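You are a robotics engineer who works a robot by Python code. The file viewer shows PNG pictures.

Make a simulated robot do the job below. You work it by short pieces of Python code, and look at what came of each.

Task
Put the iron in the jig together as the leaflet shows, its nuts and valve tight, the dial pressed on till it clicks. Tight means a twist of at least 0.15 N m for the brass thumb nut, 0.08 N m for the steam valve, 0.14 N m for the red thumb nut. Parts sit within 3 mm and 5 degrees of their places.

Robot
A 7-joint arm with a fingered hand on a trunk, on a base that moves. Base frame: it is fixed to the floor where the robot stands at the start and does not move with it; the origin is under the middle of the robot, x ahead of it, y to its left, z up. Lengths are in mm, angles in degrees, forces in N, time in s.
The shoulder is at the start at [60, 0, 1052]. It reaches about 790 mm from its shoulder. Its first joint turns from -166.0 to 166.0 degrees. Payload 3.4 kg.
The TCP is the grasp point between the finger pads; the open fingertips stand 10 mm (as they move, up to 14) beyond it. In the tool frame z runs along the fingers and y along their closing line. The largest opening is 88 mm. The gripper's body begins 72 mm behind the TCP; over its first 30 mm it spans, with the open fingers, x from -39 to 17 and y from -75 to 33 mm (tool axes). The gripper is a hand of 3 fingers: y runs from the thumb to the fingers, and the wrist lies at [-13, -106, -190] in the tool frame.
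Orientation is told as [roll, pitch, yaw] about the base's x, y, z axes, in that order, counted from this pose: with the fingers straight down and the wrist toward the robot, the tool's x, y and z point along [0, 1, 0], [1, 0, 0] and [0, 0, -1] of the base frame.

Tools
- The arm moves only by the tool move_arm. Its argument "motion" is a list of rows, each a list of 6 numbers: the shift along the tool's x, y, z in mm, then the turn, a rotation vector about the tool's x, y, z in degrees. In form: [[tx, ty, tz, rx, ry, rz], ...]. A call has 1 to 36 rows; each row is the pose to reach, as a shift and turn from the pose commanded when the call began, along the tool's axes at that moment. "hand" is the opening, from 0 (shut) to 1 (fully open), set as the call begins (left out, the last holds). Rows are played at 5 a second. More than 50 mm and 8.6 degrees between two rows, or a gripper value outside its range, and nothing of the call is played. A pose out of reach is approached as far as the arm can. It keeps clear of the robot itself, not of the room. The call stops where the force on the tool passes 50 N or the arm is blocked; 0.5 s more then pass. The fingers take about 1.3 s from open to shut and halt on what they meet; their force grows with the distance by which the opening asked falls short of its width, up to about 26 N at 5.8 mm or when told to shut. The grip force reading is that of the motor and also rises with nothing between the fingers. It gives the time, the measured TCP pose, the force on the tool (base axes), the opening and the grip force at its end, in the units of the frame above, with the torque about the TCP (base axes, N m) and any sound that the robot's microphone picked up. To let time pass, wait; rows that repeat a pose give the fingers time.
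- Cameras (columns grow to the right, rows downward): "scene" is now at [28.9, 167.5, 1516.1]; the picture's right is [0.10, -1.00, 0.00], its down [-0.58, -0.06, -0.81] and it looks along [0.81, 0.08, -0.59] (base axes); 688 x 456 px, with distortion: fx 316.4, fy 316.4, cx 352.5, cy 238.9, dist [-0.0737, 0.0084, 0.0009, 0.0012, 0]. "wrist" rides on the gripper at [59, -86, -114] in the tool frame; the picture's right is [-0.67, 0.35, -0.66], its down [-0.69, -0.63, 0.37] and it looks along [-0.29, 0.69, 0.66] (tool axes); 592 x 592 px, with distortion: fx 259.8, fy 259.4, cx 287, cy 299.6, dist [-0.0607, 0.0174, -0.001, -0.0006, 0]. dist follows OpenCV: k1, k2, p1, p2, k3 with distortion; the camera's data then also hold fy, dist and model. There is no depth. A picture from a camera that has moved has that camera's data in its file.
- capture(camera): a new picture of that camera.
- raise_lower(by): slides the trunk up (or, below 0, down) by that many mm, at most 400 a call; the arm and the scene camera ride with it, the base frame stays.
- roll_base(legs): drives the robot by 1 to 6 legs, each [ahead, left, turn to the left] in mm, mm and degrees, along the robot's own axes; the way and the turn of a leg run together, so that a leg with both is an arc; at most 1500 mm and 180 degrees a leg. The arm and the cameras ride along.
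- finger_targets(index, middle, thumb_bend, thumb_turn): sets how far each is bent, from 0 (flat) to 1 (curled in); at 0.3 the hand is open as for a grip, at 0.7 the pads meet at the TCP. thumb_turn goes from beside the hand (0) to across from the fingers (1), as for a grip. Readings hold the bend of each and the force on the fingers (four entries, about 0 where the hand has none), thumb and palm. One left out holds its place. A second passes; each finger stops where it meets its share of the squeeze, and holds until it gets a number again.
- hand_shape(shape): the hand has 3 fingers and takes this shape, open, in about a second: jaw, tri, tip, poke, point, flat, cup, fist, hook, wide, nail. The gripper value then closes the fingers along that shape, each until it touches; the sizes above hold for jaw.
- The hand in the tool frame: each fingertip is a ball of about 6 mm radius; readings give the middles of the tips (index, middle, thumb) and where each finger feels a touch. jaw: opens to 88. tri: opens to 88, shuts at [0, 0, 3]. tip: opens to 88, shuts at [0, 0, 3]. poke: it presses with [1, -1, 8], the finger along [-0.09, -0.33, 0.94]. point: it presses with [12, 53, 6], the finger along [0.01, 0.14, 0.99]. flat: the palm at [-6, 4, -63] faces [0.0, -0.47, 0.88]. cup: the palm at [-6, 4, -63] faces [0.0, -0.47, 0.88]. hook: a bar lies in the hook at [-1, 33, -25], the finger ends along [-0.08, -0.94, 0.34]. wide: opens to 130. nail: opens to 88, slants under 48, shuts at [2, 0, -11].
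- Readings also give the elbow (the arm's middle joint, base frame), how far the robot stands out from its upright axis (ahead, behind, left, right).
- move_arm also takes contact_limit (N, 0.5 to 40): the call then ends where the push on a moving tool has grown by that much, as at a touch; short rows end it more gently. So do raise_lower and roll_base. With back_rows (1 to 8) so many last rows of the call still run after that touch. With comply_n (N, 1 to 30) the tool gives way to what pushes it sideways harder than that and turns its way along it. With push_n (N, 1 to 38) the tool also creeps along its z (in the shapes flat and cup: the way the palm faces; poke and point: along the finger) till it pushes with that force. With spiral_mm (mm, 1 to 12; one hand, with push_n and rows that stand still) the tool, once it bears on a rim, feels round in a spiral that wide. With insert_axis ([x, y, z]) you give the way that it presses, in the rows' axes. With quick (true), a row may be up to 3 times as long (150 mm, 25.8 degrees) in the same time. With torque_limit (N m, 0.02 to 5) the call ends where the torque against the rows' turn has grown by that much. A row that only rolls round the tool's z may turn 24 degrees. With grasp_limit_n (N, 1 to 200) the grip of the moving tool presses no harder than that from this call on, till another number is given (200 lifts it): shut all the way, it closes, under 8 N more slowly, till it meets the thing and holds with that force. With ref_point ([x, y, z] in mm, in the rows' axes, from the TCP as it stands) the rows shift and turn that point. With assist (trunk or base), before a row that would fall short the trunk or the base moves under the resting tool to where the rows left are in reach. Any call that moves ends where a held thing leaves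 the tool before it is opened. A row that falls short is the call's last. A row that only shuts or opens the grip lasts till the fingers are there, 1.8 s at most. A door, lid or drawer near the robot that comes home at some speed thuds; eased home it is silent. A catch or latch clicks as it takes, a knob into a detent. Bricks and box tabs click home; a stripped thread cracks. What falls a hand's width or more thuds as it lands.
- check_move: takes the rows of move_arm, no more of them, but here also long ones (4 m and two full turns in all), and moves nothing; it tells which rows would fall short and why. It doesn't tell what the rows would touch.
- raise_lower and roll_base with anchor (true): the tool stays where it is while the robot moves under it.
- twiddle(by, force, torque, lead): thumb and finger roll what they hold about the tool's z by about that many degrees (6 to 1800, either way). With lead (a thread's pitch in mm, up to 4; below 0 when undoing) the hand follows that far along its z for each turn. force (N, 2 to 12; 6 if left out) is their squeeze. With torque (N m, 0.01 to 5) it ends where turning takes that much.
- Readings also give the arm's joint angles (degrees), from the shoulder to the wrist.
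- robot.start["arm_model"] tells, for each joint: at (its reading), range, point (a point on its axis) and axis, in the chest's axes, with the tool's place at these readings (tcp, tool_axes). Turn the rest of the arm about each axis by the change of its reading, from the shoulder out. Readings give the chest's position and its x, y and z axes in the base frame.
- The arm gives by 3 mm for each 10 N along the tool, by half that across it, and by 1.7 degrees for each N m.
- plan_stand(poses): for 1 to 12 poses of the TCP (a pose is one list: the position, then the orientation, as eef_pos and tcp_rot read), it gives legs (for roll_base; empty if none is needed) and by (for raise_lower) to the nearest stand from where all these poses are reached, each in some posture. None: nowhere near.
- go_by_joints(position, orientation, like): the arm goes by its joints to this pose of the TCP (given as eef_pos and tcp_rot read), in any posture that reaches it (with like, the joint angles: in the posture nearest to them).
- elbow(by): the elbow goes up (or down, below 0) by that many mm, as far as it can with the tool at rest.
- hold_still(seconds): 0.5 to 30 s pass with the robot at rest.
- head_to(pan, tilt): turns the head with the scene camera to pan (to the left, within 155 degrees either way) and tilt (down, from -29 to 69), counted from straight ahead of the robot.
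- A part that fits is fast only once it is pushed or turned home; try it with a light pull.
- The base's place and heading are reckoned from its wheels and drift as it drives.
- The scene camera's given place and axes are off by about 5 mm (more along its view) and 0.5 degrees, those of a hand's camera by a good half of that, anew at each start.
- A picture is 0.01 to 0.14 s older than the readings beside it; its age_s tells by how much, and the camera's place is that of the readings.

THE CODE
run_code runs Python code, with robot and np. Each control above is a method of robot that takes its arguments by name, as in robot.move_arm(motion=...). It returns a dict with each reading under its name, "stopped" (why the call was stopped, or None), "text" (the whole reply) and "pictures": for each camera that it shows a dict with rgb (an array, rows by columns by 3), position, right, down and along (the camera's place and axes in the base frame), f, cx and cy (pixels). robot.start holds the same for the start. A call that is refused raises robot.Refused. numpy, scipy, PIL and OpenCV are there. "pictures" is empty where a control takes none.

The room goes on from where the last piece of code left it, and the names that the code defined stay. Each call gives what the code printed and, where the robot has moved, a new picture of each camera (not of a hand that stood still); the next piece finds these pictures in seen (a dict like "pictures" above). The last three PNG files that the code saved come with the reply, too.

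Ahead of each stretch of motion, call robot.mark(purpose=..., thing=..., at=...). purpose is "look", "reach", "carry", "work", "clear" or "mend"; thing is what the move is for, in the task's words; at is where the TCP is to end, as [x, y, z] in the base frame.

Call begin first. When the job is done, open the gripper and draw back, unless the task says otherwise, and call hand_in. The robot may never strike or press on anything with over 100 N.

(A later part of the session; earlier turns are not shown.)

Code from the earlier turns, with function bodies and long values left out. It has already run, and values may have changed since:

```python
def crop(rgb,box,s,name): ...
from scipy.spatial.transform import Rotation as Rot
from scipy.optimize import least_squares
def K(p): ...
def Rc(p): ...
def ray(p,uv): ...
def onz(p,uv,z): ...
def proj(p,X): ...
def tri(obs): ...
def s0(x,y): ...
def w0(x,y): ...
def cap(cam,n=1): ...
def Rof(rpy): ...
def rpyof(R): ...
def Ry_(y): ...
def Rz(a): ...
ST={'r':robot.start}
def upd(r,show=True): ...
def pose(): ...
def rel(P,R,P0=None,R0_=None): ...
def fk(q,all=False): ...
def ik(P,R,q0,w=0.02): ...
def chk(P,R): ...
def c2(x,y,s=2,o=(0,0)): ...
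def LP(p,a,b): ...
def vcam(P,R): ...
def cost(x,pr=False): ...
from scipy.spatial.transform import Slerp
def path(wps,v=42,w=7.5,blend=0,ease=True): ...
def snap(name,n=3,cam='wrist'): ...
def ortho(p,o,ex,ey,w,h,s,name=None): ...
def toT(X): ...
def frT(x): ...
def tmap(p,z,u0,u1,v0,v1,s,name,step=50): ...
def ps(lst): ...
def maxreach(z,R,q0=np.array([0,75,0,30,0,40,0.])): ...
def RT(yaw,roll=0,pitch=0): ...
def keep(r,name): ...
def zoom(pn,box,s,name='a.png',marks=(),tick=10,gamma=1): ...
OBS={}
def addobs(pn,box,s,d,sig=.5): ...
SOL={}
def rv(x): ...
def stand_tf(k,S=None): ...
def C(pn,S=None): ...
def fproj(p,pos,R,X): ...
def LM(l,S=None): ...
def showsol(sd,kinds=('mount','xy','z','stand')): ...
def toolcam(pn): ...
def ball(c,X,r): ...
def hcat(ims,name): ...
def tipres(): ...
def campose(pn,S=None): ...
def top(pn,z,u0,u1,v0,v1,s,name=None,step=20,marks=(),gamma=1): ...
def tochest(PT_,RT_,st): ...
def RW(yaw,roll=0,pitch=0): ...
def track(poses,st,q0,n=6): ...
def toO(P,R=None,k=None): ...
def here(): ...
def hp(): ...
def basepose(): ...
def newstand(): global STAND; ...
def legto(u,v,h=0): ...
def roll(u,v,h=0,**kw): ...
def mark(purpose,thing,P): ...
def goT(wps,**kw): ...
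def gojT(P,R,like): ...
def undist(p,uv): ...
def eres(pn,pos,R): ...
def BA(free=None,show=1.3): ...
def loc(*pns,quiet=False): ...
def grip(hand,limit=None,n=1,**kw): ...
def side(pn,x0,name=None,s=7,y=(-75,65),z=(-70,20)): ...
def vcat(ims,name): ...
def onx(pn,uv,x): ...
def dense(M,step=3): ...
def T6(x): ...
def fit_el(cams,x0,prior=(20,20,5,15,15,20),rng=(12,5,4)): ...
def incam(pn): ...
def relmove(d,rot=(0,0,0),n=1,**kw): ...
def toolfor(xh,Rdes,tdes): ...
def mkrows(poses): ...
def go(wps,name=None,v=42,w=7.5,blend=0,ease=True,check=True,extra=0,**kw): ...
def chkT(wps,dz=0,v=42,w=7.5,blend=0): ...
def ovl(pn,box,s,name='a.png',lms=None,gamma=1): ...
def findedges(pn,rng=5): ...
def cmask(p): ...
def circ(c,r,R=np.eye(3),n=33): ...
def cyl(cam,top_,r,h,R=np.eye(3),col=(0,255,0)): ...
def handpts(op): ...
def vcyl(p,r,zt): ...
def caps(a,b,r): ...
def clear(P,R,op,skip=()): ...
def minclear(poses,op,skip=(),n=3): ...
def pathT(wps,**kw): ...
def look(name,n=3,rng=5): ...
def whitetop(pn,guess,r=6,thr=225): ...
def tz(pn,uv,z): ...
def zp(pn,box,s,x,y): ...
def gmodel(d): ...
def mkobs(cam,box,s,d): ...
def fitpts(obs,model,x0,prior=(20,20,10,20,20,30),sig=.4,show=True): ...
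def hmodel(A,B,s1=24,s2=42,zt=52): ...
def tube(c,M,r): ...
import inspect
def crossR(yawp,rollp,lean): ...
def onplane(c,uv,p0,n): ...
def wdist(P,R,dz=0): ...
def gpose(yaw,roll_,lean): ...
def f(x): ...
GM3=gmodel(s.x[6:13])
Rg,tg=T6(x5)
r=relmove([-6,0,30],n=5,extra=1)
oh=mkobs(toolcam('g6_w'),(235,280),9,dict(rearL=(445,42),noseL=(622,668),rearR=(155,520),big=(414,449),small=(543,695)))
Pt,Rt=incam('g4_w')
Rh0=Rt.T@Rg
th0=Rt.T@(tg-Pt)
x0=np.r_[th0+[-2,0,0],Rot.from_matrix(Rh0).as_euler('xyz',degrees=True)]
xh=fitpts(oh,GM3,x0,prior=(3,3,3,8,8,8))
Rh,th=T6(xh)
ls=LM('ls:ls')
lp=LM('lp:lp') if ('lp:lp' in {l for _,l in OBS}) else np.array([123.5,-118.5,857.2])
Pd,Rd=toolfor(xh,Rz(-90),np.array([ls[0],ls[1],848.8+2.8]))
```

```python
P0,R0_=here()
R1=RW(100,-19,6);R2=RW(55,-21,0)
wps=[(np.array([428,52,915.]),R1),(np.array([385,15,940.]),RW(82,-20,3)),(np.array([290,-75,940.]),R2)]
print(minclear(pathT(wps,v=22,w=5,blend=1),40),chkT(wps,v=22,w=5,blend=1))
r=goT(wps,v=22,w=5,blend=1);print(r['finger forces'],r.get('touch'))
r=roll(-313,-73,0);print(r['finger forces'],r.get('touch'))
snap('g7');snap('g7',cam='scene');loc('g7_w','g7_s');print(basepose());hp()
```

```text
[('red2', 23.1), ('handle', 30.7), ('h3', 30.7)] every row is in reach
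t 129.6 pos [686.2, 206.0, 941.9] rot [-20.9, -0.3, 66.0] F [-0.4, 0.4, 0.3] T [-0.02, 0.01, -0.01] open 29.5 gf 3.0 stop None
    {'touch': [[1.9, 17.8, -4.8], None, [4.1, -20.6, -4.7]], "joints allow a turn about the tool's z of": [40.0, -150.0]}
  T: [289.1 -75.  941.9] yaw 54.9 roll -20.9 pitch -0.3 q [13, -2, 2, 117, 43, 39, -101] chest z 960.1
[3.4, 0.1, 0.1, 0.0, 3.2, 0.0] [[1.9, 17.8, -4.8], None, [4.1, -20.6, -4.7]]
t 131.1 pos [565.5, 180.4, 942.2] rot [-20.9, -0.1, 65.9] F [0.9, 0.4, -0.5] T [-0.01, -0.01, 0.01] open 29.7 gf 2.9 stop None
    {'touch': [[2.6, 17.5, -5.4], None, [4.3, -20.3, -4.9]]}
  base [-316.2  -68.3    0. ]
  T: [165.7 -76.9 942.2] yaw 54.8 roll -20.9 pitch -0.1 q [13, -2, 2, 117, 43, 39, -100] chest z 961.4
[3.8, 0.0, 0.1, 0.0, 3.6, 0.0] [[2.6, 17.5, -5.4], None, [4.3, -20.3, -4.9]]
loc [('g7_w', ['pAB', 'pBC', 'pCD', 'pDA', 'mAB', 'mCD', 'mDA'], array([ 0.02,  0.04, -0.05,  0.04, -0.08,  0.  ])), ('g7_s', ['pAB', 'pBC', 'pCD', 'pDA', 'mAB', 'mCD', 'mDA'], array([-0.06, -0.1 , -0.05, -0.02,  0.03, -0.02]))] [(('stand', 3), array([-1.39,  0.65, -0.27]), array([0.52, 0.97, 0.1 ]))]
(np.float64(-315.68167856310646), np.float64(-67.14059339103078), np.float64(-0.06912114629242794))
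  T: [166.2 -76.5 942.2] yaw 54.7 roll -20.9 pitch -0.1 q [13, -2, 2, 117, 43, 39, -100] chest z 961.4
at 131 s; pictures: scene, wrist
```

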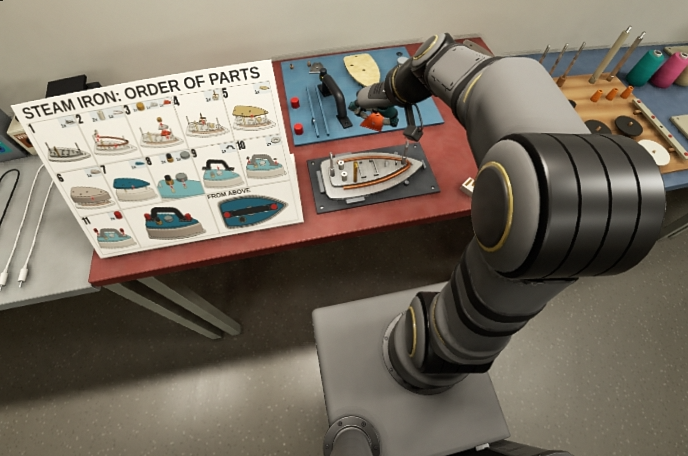

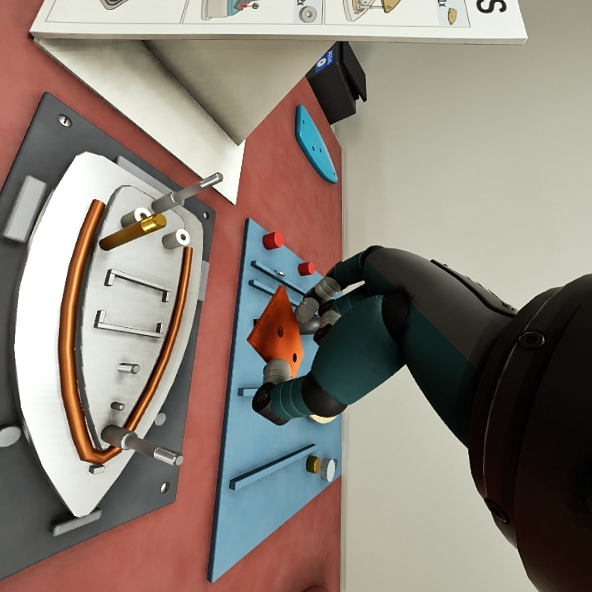

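```python
def gline(c,x,M=None,t=0):
    M=M or GM3;R_,t_=T6(x);pts=np.array([R_@(np.array(M[k],float)-[0,0,t])+t_ for k in ['rearL','midL','noseL','noseR','midR','rearR','rearL']])
    return [(proj(c,pts),(0,255,255),'l'),(proj(c,np.array([R_@np.array(M[k],float)+t_ for k in('big','small')])),(0,255,0))]
zoom('g7_w',(235,280,355,400),9,'a.png',gline(toolcam('g7_w'),xh),gamma=.7)
ovl('g7_w',(60,150,260,500),3,'b.png')
```

```text
at 131 s; pictures: a.png, b.png
```

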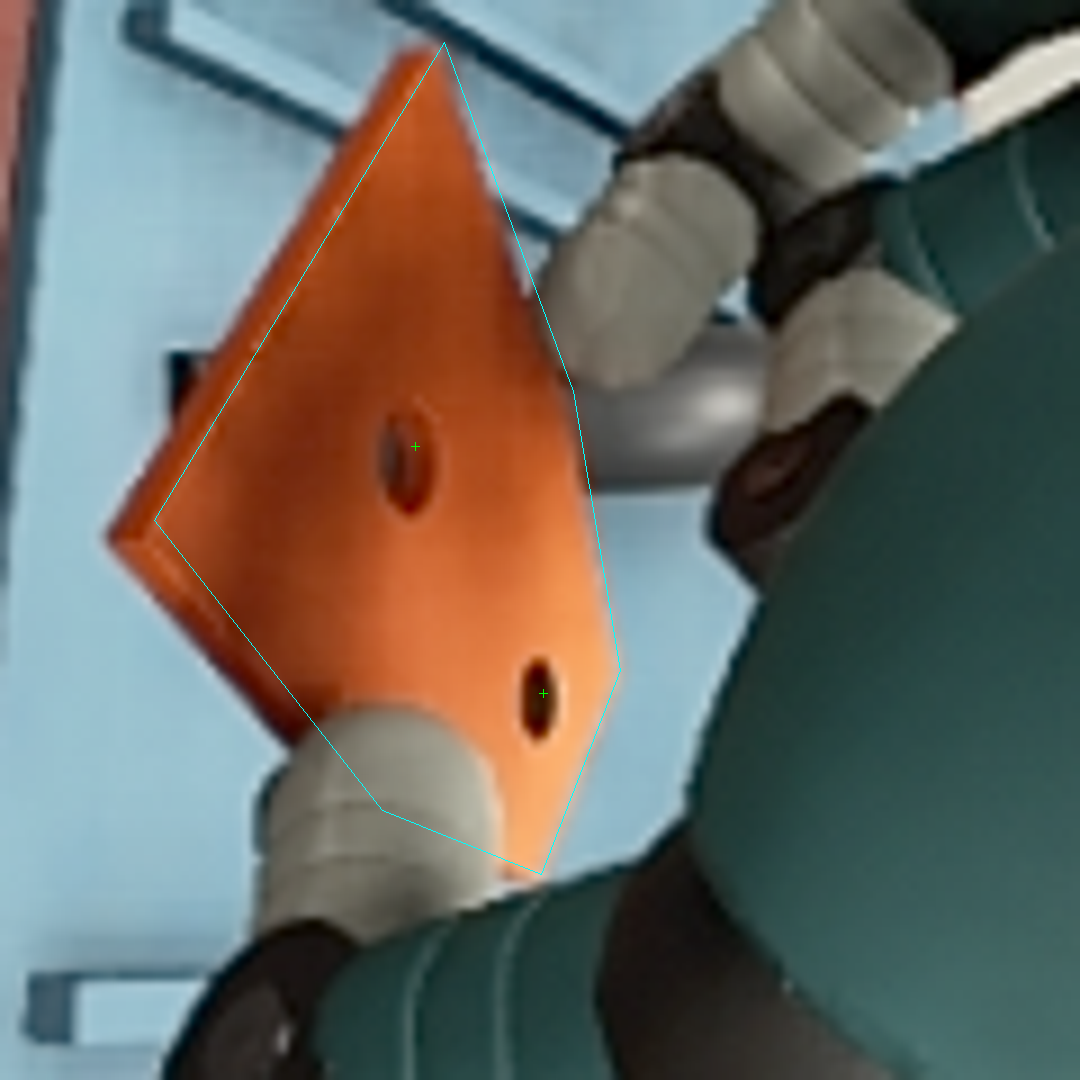

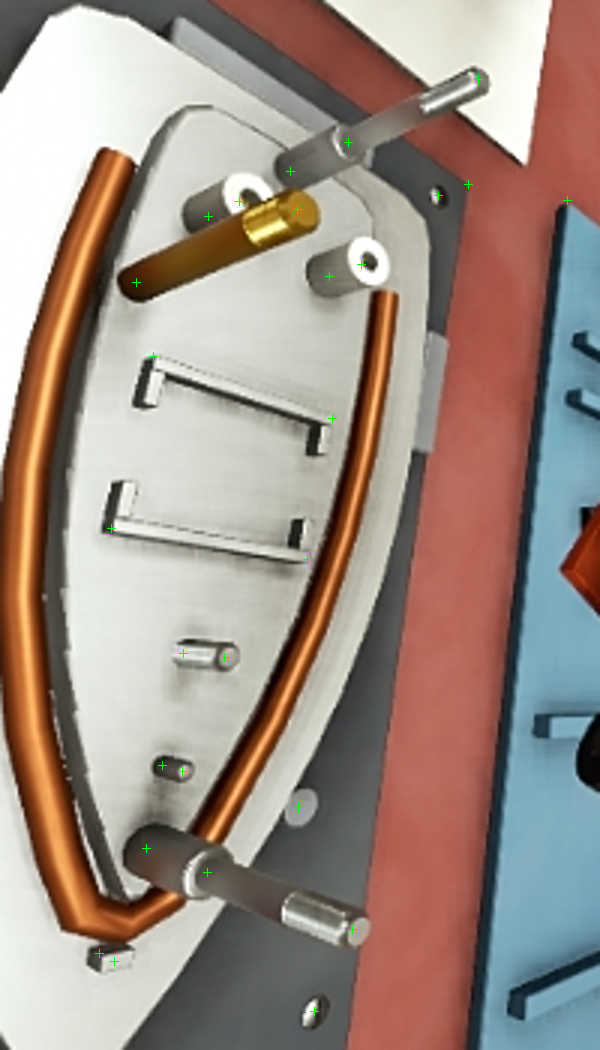

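```python
def fit_hold(pn,obs,M,x0,t=2.8,sigt=.4,prior=(3,3,3,8,8,8)):
    """in-hand fit with the two nail touches lying on the side edges"""
    tc=ST['r'].get('touch');x0=np.array(x0,float)
    def hw(xx): return np.interp(xx,[M['rearL'][0],M['midL'][0],M['noseL'][0]],[M['rearL'][1],M['midL'][1],M['noseL'][1]])
    def f(x):
        R_,t_=T6(x);e=[(proj(c,R_@np.array(M[k],float)+t_)[0]-uv)/.35 for c,k,uv in obs]
        a=R_.T@(np.array(tc[0])-t_);b=R_.T@(np.array(tc[2])-t_)
        return np.r_[np.concatenate(e),((a[1]-hw(a[0]))+(b[1]+hw(b[0])))/2/sigt,(x-x0)/np.array(prior)]
    s=least_squares(f,x0,loss='soft_l1');R_,t_=T6(s.x)
    print('hold',s.x.round(2),'rms %.2f'%(.35*np.sqrt(np.mean(s.fun[:-7]**2))),'sd',np.sqrt(np.diag(np.linalg.inv(s.jac.T@s.jac))).round(2),'touch',[(R_.T@(np.array(tc[i])-t_)).round(1) for i in(0,2)])
    return s.x
oh=mkobs(toolcam('g7_w'),(235,280),9,dict(rearL=(433,50),noseL=(619,672),rearR=(152,540),big=(408,463),small=(539,699)))
xh_=fitpts(oh,GM3,xh,prior=(3,3,3,8,8,8));xh=fit_hold('g7_w',oh,GM3,xh)
Pd,Rd=toolfor(xh,Rz(-90),np.array([ls[0],ls[1]+3,865.1+2.8+22]));print(Pd.round(1),rpyof(Rd).round(1))
wps=[(Pd+[8,12,45],Slerp([0,1],Rot.from_matrix([here()[1],Rd]))(.85).as_matrix()),(Pd+[0,3,22],Rd),(Pd,Rd)]
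pp=pathT(wps,v=16,w=5,blend=.7);print(minclear(pp,40),chkT(wps+[(Pd-[0,3,40],Rd)],v=16,w=5))
Rh,th=T6(xh)
for P_,R_ in pp:
    nz=P_+R_@(Rh@np.array([30.7,0,-2.8])+th);print(nz.round(0),end=' ')
r=goT(wps,v=16,w=5,blend=.7,contact_limit=2,extra=1);print(r['finger forces'],r.get('touch'))
look('g8');ovl('g8_w',(170,200,370,460),4,'a.png',gamma=.8)
```

```text
fit [  8.91  -0.5   -9.27 177.87 -22.01 180.55] rms 0.24 px sd [0.39 0.64 0.79 0.58 0.46 0.32]
hold [  9.17  -0.94  -9.8  177.69 -22.13 180.55] rms 0.25 sd [0.24 0.38 0.47 0.49 0.41 0.32] touch [array([ 7.6, 18.6, -0.9]), array([  6.5, -19.2,  -3.4])]
[ 124.6 -104.8  884.3] [-22.1  -2.1   0.5]
[('ls', 22.4), ('fs', 24.9), ('fs2', 26.0)] every row is in reach
[178. -90. 944.] [174. -93. 943.] [169. -95. 941.] [164. -98. 940.] [ 160. -100.  939.] [ 155. -103.  938.] [ 150. -105.  936.] [ 145. -107.  935.] [ 140. -109.  934.] [ 135. -111.  931.] [ 129. -115.  922.] [ 124. -120.  908.] [ 123. -122.  894.] [ 123. -123.  887.] t 135.5 pos [529.4, 145.8, 883.2] rot [-22.1, -2.4, 11.7] F [0.1, 0.4, 1.1] T [-0.05, 0.01, 0.0] open 29.7 gf 3.0 stop None
    {'touch': [[1.9, 18.1, -4.9], None, [5.1, -19.1, -5.3]], "joints allow a turn about the tool's z of": [200.0, -10.0]}
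  T: [ 124.1 -103.4  883.2] yaw 0.5 roll -22.1 pitch -2.4 q [64, -17, 65, 135, -22, 14, 17] chest z 961.4
[3.3, 0.1, 0.1, 0.0, 3.1, 0.0] [[1.9, 18.1, -4.9], None, [5.1, -19.1, -5.3]]
  cam says [ 124.04 -102.92  883.39] [-22.18  -2.4    0.59] ['pAB', 'pBC', 'pCD', 'pDA', 'mAB', 'mDA']
at 136 s; pictures: scene, wrist, a.png
```

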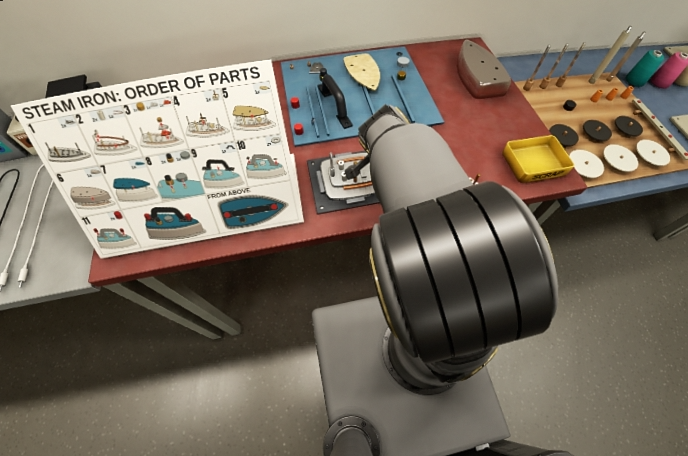

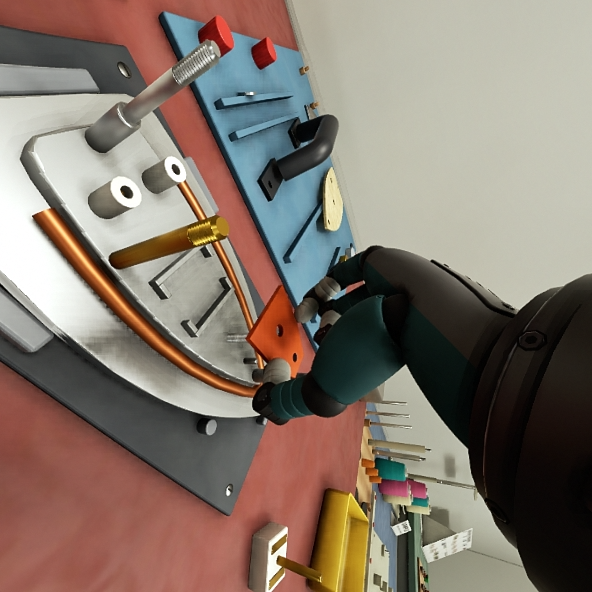

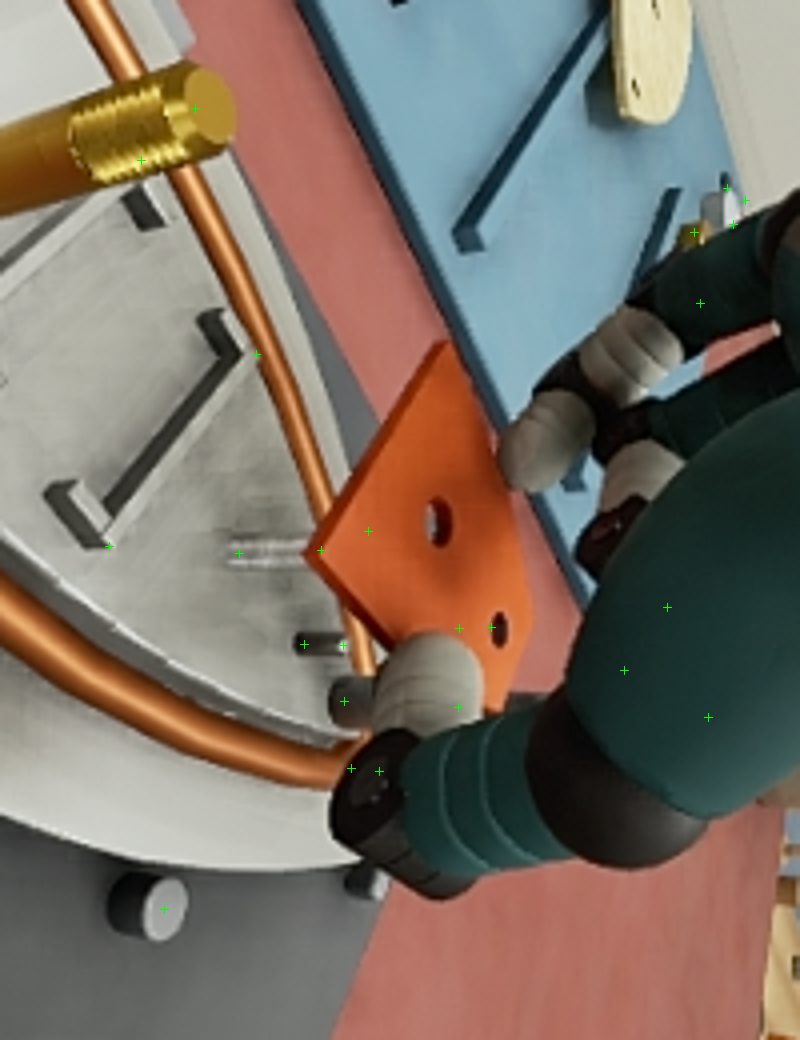

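```python
c=C('g8_w')
mk=gline(toolcam('g8_w'),xh)+cyl(c,[ls[0],ls[1],848.8],3,16.3) if False else gline(toolcam('g8_w'),xh)
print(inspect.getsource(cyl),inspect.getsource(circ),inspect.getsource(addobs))
print(sorted({l for _,l in OBS}))
zoom('g8_w',(235,280,355,400),9,'a.png',mk,gamma=.7)
ovl('g8_w',(140,240,270,390),8,'b.png',gamma=.9)
ovl('g8_w',(90,20,250,260),5,'c.png',gamma=.9)
```

```text
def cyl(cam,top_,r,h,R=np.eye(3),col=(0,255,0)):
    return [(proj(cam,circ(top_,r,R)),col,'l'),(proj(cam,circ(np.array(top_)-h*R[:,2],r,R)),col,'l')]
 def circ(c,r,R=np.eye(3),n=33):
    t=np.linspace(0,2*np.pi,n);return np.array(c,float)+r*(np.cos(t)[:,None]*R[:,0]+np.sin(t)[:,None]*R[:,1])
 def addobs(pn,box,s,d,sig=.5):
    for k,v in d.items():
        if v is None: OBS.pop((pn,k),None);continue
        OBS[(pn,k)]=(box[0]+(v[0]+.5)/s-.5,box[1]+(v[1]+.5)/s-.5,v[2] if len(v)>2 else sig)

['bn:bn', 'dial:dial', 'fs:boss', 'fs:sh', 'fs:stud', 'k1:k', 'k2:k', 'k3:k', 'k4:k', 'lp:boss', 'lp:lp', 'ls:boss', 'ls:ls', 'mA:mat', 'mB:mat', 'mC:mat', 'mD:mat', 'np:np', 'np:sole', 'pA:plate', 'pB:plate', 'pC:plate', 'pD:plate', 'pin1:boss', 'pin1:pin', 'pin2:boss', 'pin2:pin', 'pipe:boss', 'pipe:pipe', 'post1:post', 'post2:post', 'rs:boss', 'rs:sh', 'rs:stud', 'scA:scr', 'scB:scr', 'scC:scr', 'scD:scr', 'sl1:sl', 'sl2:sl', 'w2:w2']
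at 136 s; pictures: a.png, b.png, c.png
```

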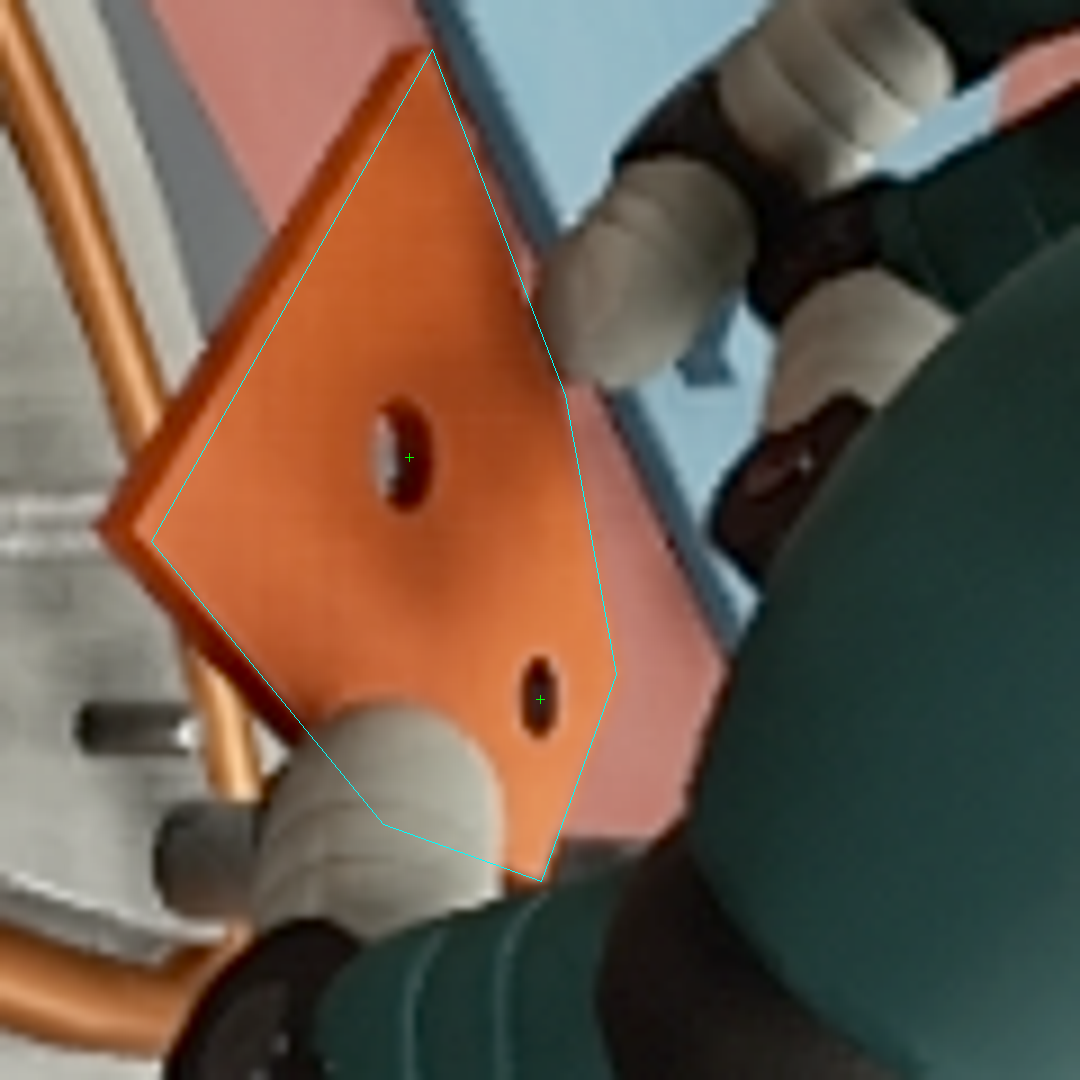

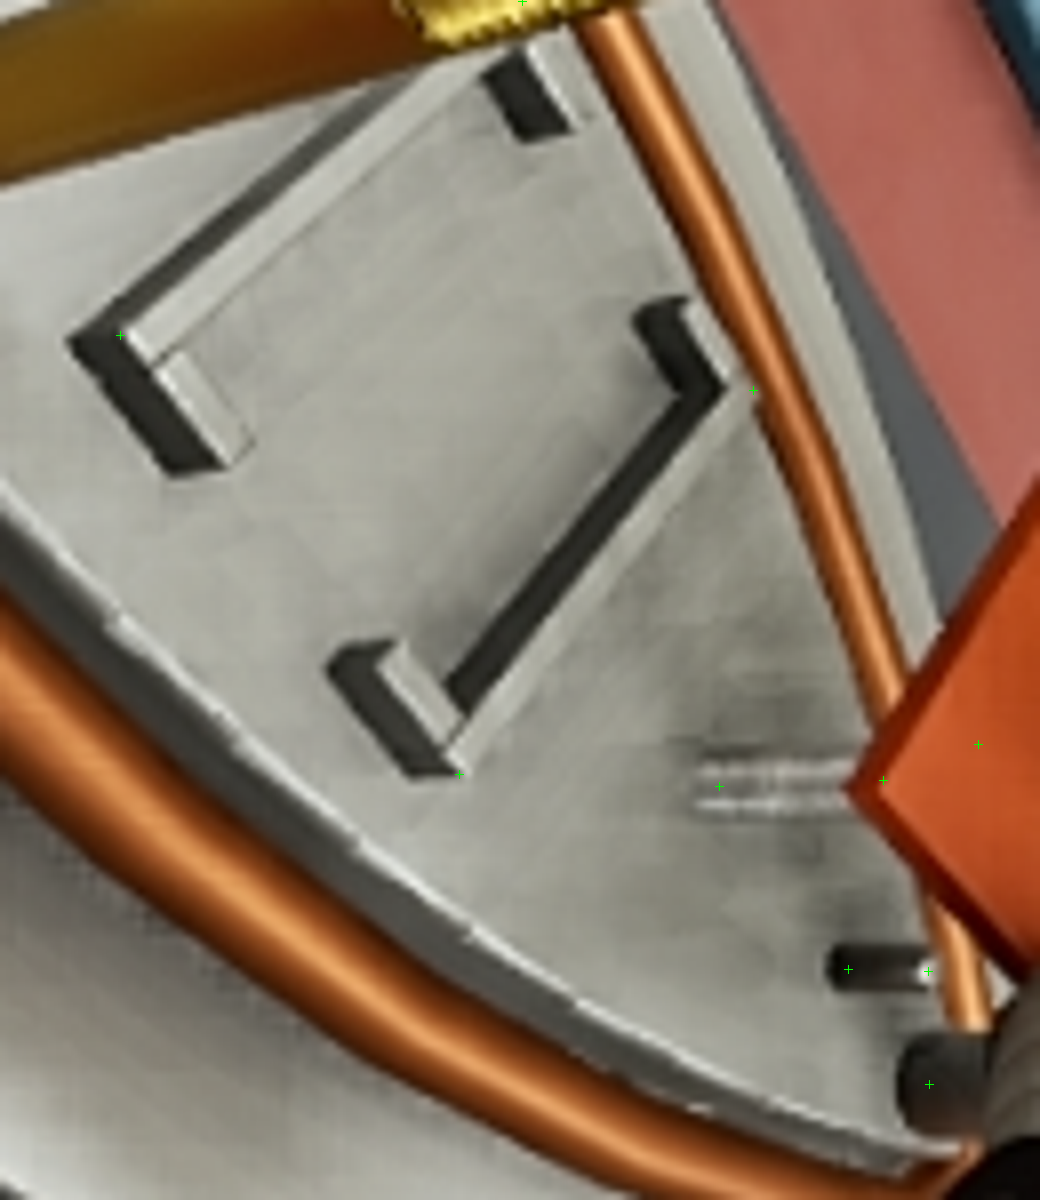

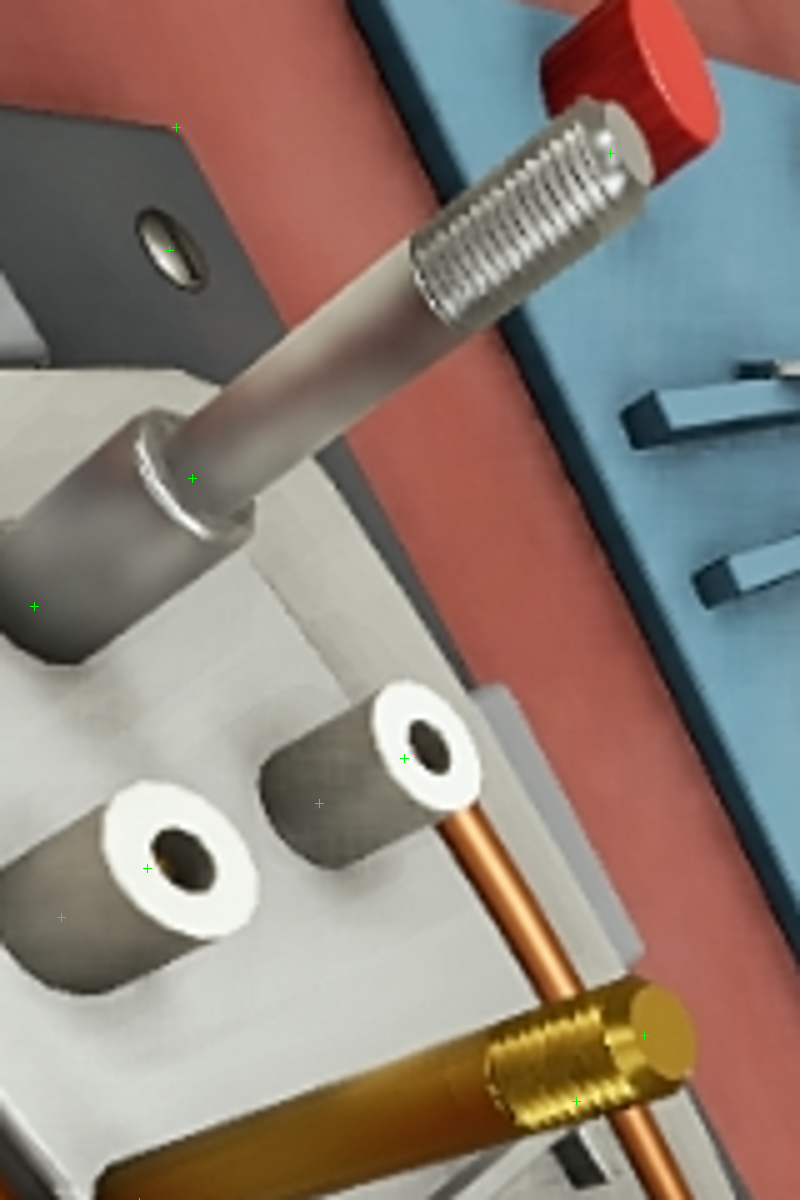

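```python
addobs('g8_w',(140,240),8,{'k1:k':None} if False else {})
c=C('g8_w');print({k:np.round((proj(c,LM(k))[0]-[140,240]+.5)*8) for k in ['k1:k','k2:k','k3:k','k4:k']})
kk=sorted(['k1:k','k2:k','k3:k','k4:k'],key=lambda k:(LM(k)[0]>123,-LM(k)[1]));print([(k,LM(k).round(1)) for k in kk])
addobs('g8_w',(140,240),8,{kk[0]:(124,333),kk[1]:(459,773),'lp:boss':(850,968,.8),'lp:lp':(925,972,.7),'fs:boss':(930,1085,.8),'ls:boss':(720,787,1)})
addobs('g8_w',(90,20),5,{'pipe:pipe':(663,1027,.4),'rs:stud':(624,146,.5),'rs:sh':(196,475,.6)})
sd=BA(lambda k:True,show=1.5)
for k in ['ls:ls','lp:lp','pipe:pipe','rs:stud','fs:stud','rs:sh','ls:boss']: print(k,LM(k).round(2))
print(incam('g8_w')[0].round(2),SOL[('mount','w')].round(2))
```

```text
{'k1:k': array([121., 336.]), 'k2:k': array([523.,   2.]), 'k3:k': array([754., 391.]), 'k4:k': array([460., 775.])}
[('k1:k', array([101.9, -36.4, 853.5])), ('k4:k', array([102.1, -72.7, 853.5])), ('k2:k', array([144.8, -36.8, 853.5])), ('k3:k', array([145. , -72.4, 853.5]))]
el2_w [('pB:table', 'pC:table', -0.5)]
jig1_w [('pA:plate', [-1.7, -0.5])]
sl7_w [('pD:plate', 'pA:plate', -0.3)]
ls:ls [123.53 -95.62 864.86]
lp:lp [ 123.7  -118.44  856.76]
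pipe:pipe [ 97.26 -20.56 908.12]
rs:stud [123.44  23.46 915.85]
fs:stud [ 123.81 -134.51  915.85]
rs:sh [123.44  23.46 872.18]
ls:boss [123.53 -95.62 848.45]
[ 123.91 -102.85  883.18] [-1.97  0.85 -2.64 -0.4   0.04 -0.05]
at 136 s; pictures: none, as the robot has not moved
```

```python
ls=LM('ls:ls');lp=LM('lp:lp')
def part_now(pn,xh):
    Pt,Rt=incam(pn);Rh,th=T6(xh);R_=Rt@Rh;t_=Pt+Rt@th
    print('  part at',t_.round(2),'rpy',Rot.from_matrix(R_).as_euler('xyz',degrees=True).round(2));return R_,t_
def correct(pn,xh,Rdes,tdes,gain=1,n=1,dz_first=None,**kw):
    Pt,Rt=incam(pn);Pd,Rd=toolfor(xh,Rdes,np.array(tdes,float))
    rot=Rot.from_matrix(Rd@Rt.T).as_rotvec(degrees=True);d=Pd-Pt;print('  corr',d.round(2),rot.round(2))
    return d,rot
oh=mkobs(toolcam('g8_w'),(235,280),9,dict(rearL=(428,48),noseL=(614,672),rearR=(137,528),big=(403,455),small=(538,698)))
xh=fit_hold('g8_w',oh,GM3,xh);part_now('g8_w',xh)
yawJ=np.degrees(np.arctan2(*(lp-ls)[1::-1]));print(yawJ)
d,rot=correct('g8_w',xh,Rz(yawJ),[ls[0],ls[1],ls[2]+2.8+2.5])
r=relmove(d,rot,n=4,extra=1,contact_limit=1.5);print(r['finger forces'],r.get('touch'))
look('g9');part_now('g9_w',xh)
c=C('g9_w');zoom('g9_w',(235,280,355,400),9,'a.png',gline(toolcam('g9_w'),xh)+cyl(c,ls,3,16)+cyl(c,lp,2,8),gamma=.7);ovl('g9_w',(140,240,290,400),7,'b.png',gamma=.9)
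```

```text
hold [  9.38  -0.24  -8.82 178.01 -21.2  181.24] rms 0.14 sd [0.21 0.32 0.41 0.48 0.38 0.29] touch [array([ 8. , 18.5, -0.4]), array([  5.6, -18.7,  -2.2])]
  part at [123.34 -90.83 887.78] rpy [  0.98  -0.95 -90.6 ]
-89.57350804992987
  corr [  0.32  -4.7  -17.83] [0.95 0.98 1.02]
t 137.1 pos [531.3, 141.2, 865.5] rot [-20.9, -1.3, 12.7] F [-0.6, -0.1, -0.2] T [0.01, -0.01, 0.01] open 29.7 gf 2.7 stop None
    {'touch': [[1.6, 18.1, -4.4], None, [4.6, -19.2, -5.2]], "joints allow a turn about the tool's z of": [200.0, -10.0]}
  T: [ 124.7 -108.2  865.5] yaw 1.6 roll -20.9 pitch -1.3 q [71, -15, 71, 136, -24, 11, 18] chest z 961.4
[3.3, 0.1, 0.0, 0.1, 3.1, 0.0] [[1.6, 18.1, -4.4], None, [4.6, -19.2, -5.2]]
  cam says [ 124.35 -108.04  865.66] [-20.97  -1.43   1.44] ['pAB', 'pBC', 'pCD', 'pDA', 'mAB', 'mDA']
  part at [123.69 -96.14 870.53] rpy [ -0.11   0.26 -89.71]
at 137 s; pictures: scene, wrist, a.png, b.png
```

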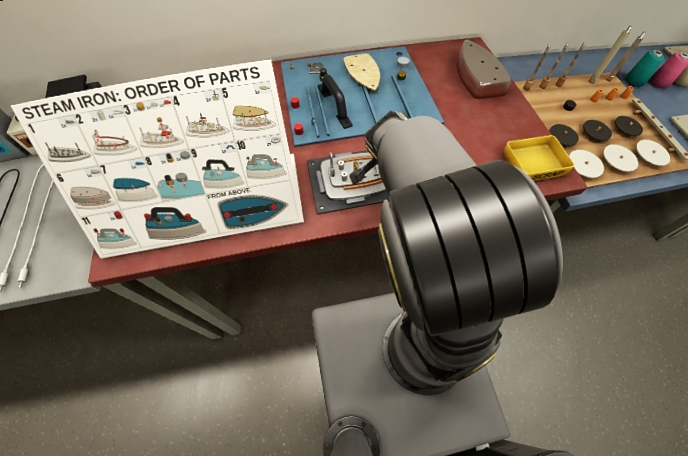

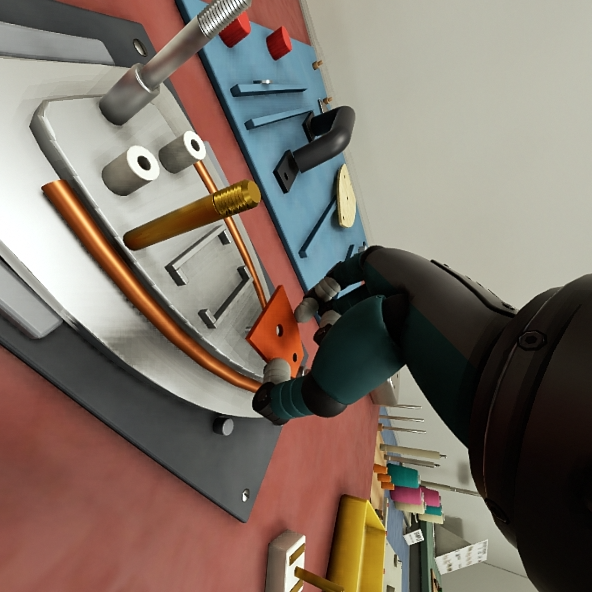

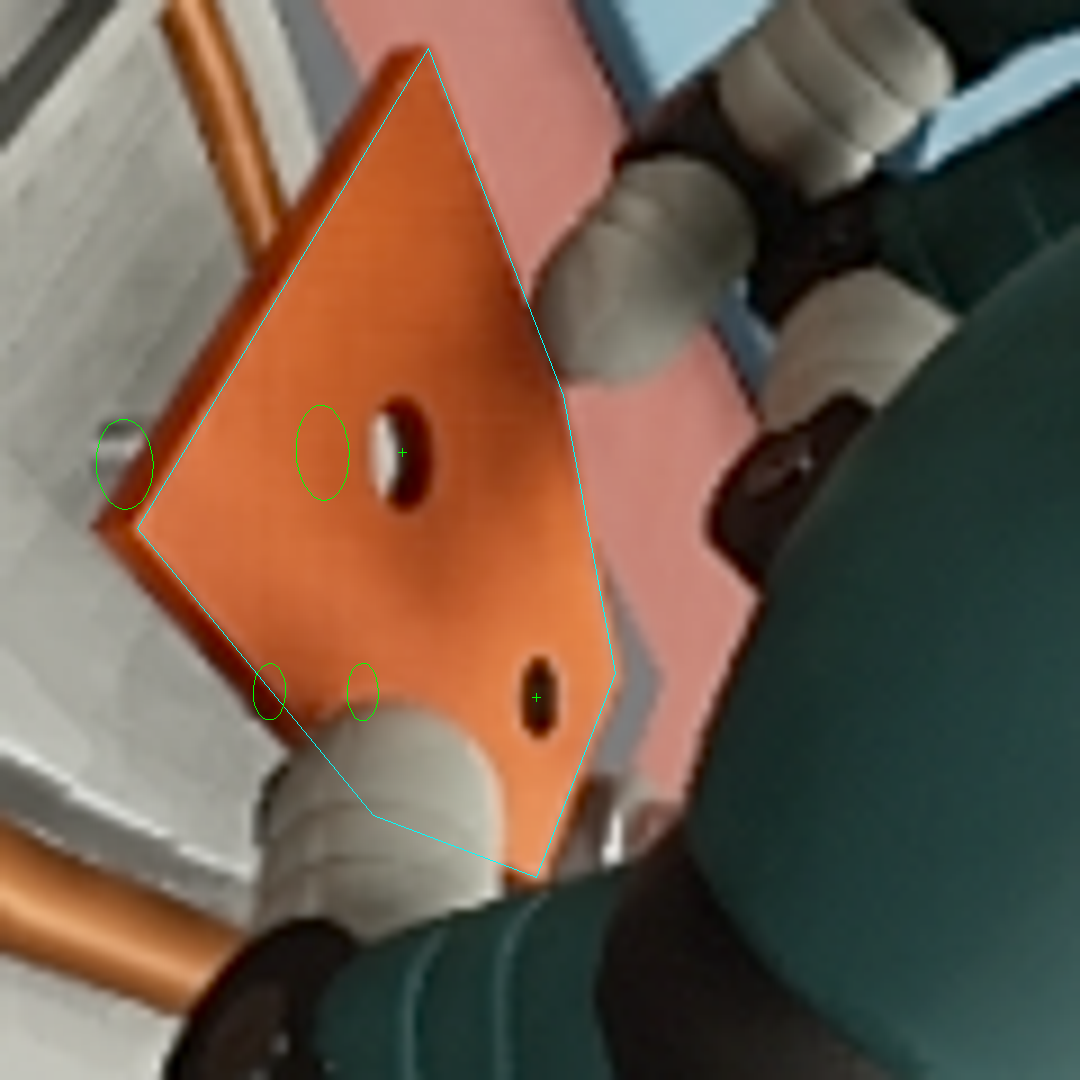

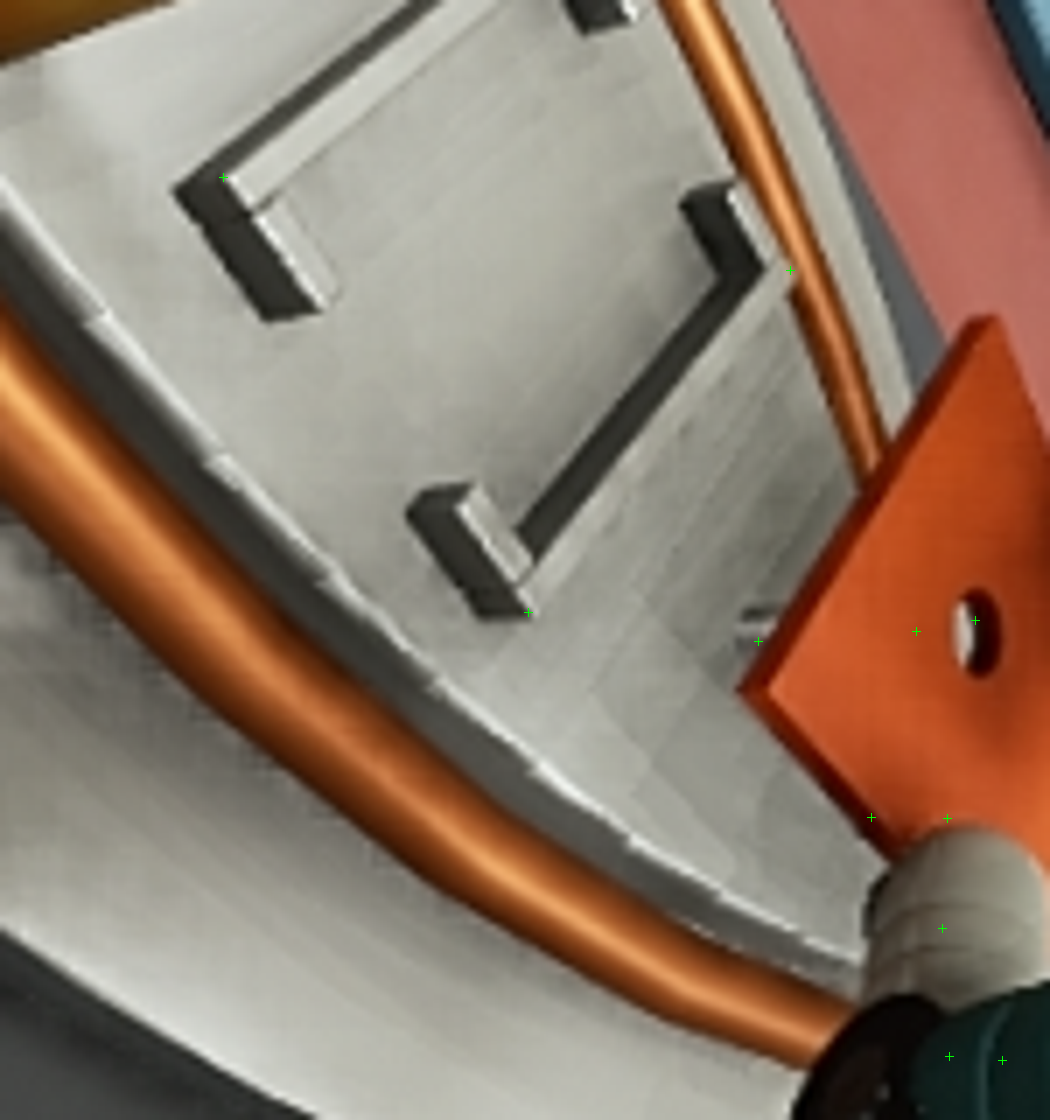

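```python
r=relmove([-0.1,0.4,-6.5],n=4,extra=1,contact_limit=1.2);print(r['finger forces'],r.get('touch'))
look('g10');part_now('g10_w',xh)
c=C('g10_w');zoom('g10_w',(235,280,355,400),9,'a.png',gline(toolcam('g10_w'),xh)+cyl(c,lp,2,8),gamma=.7)
```

```text
t 138.3 pos [530.3, 141.6, 858.8] rot [-21.1, -1.4, 12.5] F [0.8, 0.1, -0.3] T [-0.01, 0.02, 0.02] open 29.7 gf 3.5 stop None
    {'touch': [[2.3, 18.3, -5.8], None, [4.7, -20.2, -5.1]], "joints allow a turn about the tool's z of": [200.0, -10.0]}
  T: [ 123.8 -107.6  858.8] yaw 1.4 roll -21.1 pitch -1.4 q [76, -15, 76, 136, -25, 10, 20] chest z 961.4
[3.3, 0.1, 0.0, 0.1, 3.1, 0.0] [[2.3, 18.3, -5.8], None, [4.7, -20.2, -5.1]]
  cam says [ 124.64 -107.39  858.76] [-21.06  -1.49   1.36] ['pAB', 'pBC', 'pCD', 'pDA', 'mAB', 'mDA']
  part at [123.98 -95.47 863.6 ] rpy [ -0.05   0.18 -89.79]
at 138 s; pictures: scene, wrist, a.png
```

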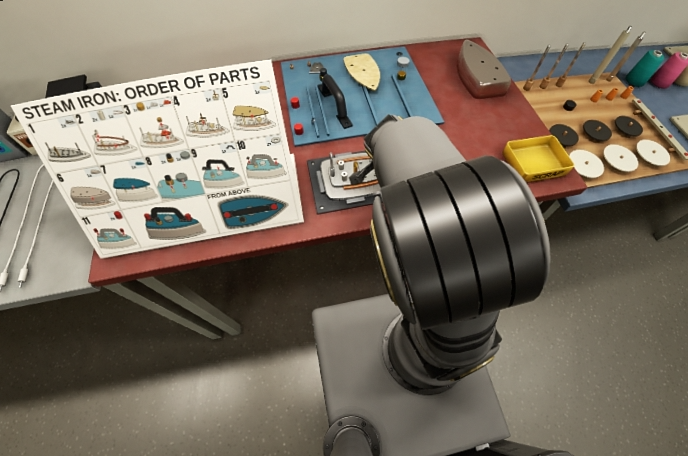

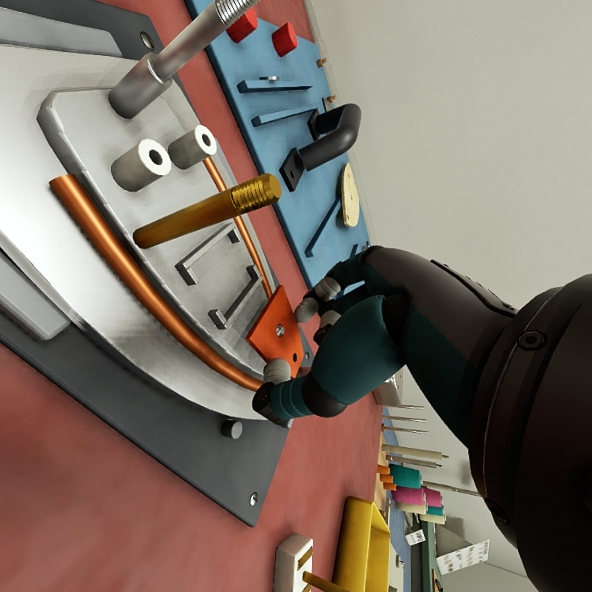

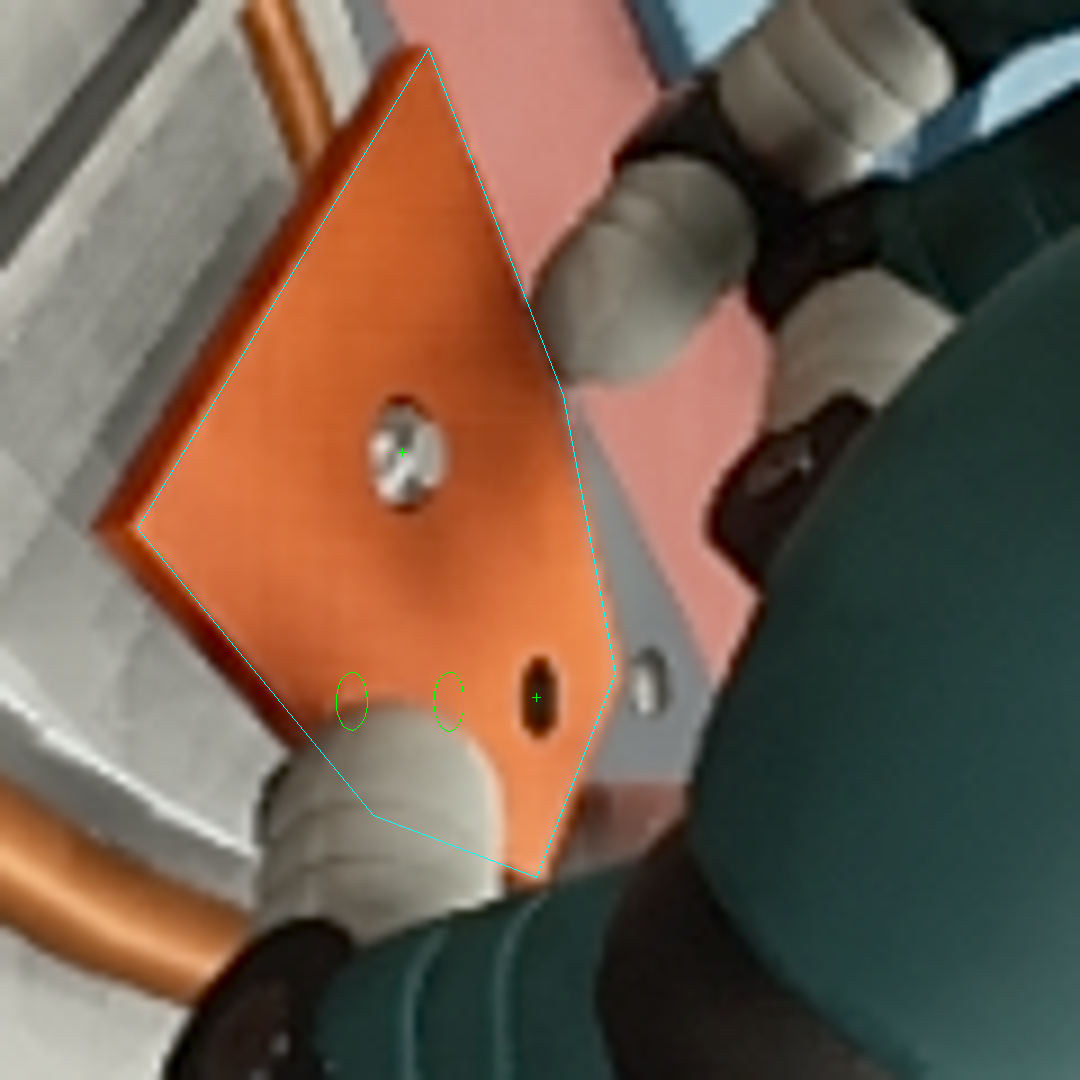

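```python
r=relmove([-0.3,0,-12.3],n=5,extra=1,contact_limit=1.5);print(r['finger forces'],r.get('touch'))
look('g11');part_now('g11_w',xh)
c=C('g11_w');zoom('g11_w',(235,280,355,400),9,'a.png',gline(toolcam('g11_w'),xh),gamma=.7)
```

```text
t 139.8 pos [530.5, 141.6, 846.1] rot [-21.1, -1.4, 12.5] F [0.2, -1.0, 0.3] T [0.02, 0.02, 0.01] open 29.7 gf 3.4 stop None
    {'touch': [[1.7, 18.6, -4.6], None, [5.4, -20.1, -5.5]], "joints allow a turn about the tool's z of": [210.0, -10.0]}
  T: [ 124.  -107.6  846.1] yaw 1.4 roll -21.1 pitch -1.4 q [83, -16, 83, 137, -26, 7, 21] chest z 961.4
[3.3, 0.0, 0.1, 0.0, 3.1, 0.0] [[1.7, 18.6, -4.6], None, [5.4, -20.1, -5.5]]
  cam says [ 123.89 -107.41  846.48] [-21.09  -1.46   1.38] ['pBC', 'pCD', 'pDA', 'mAB', 'mDA']
  part at [123.24 -95.49 851.32] rpy [ -0.08   0.15 -89.77]
at 140 s; pictures: scene, wrist, a.png
```

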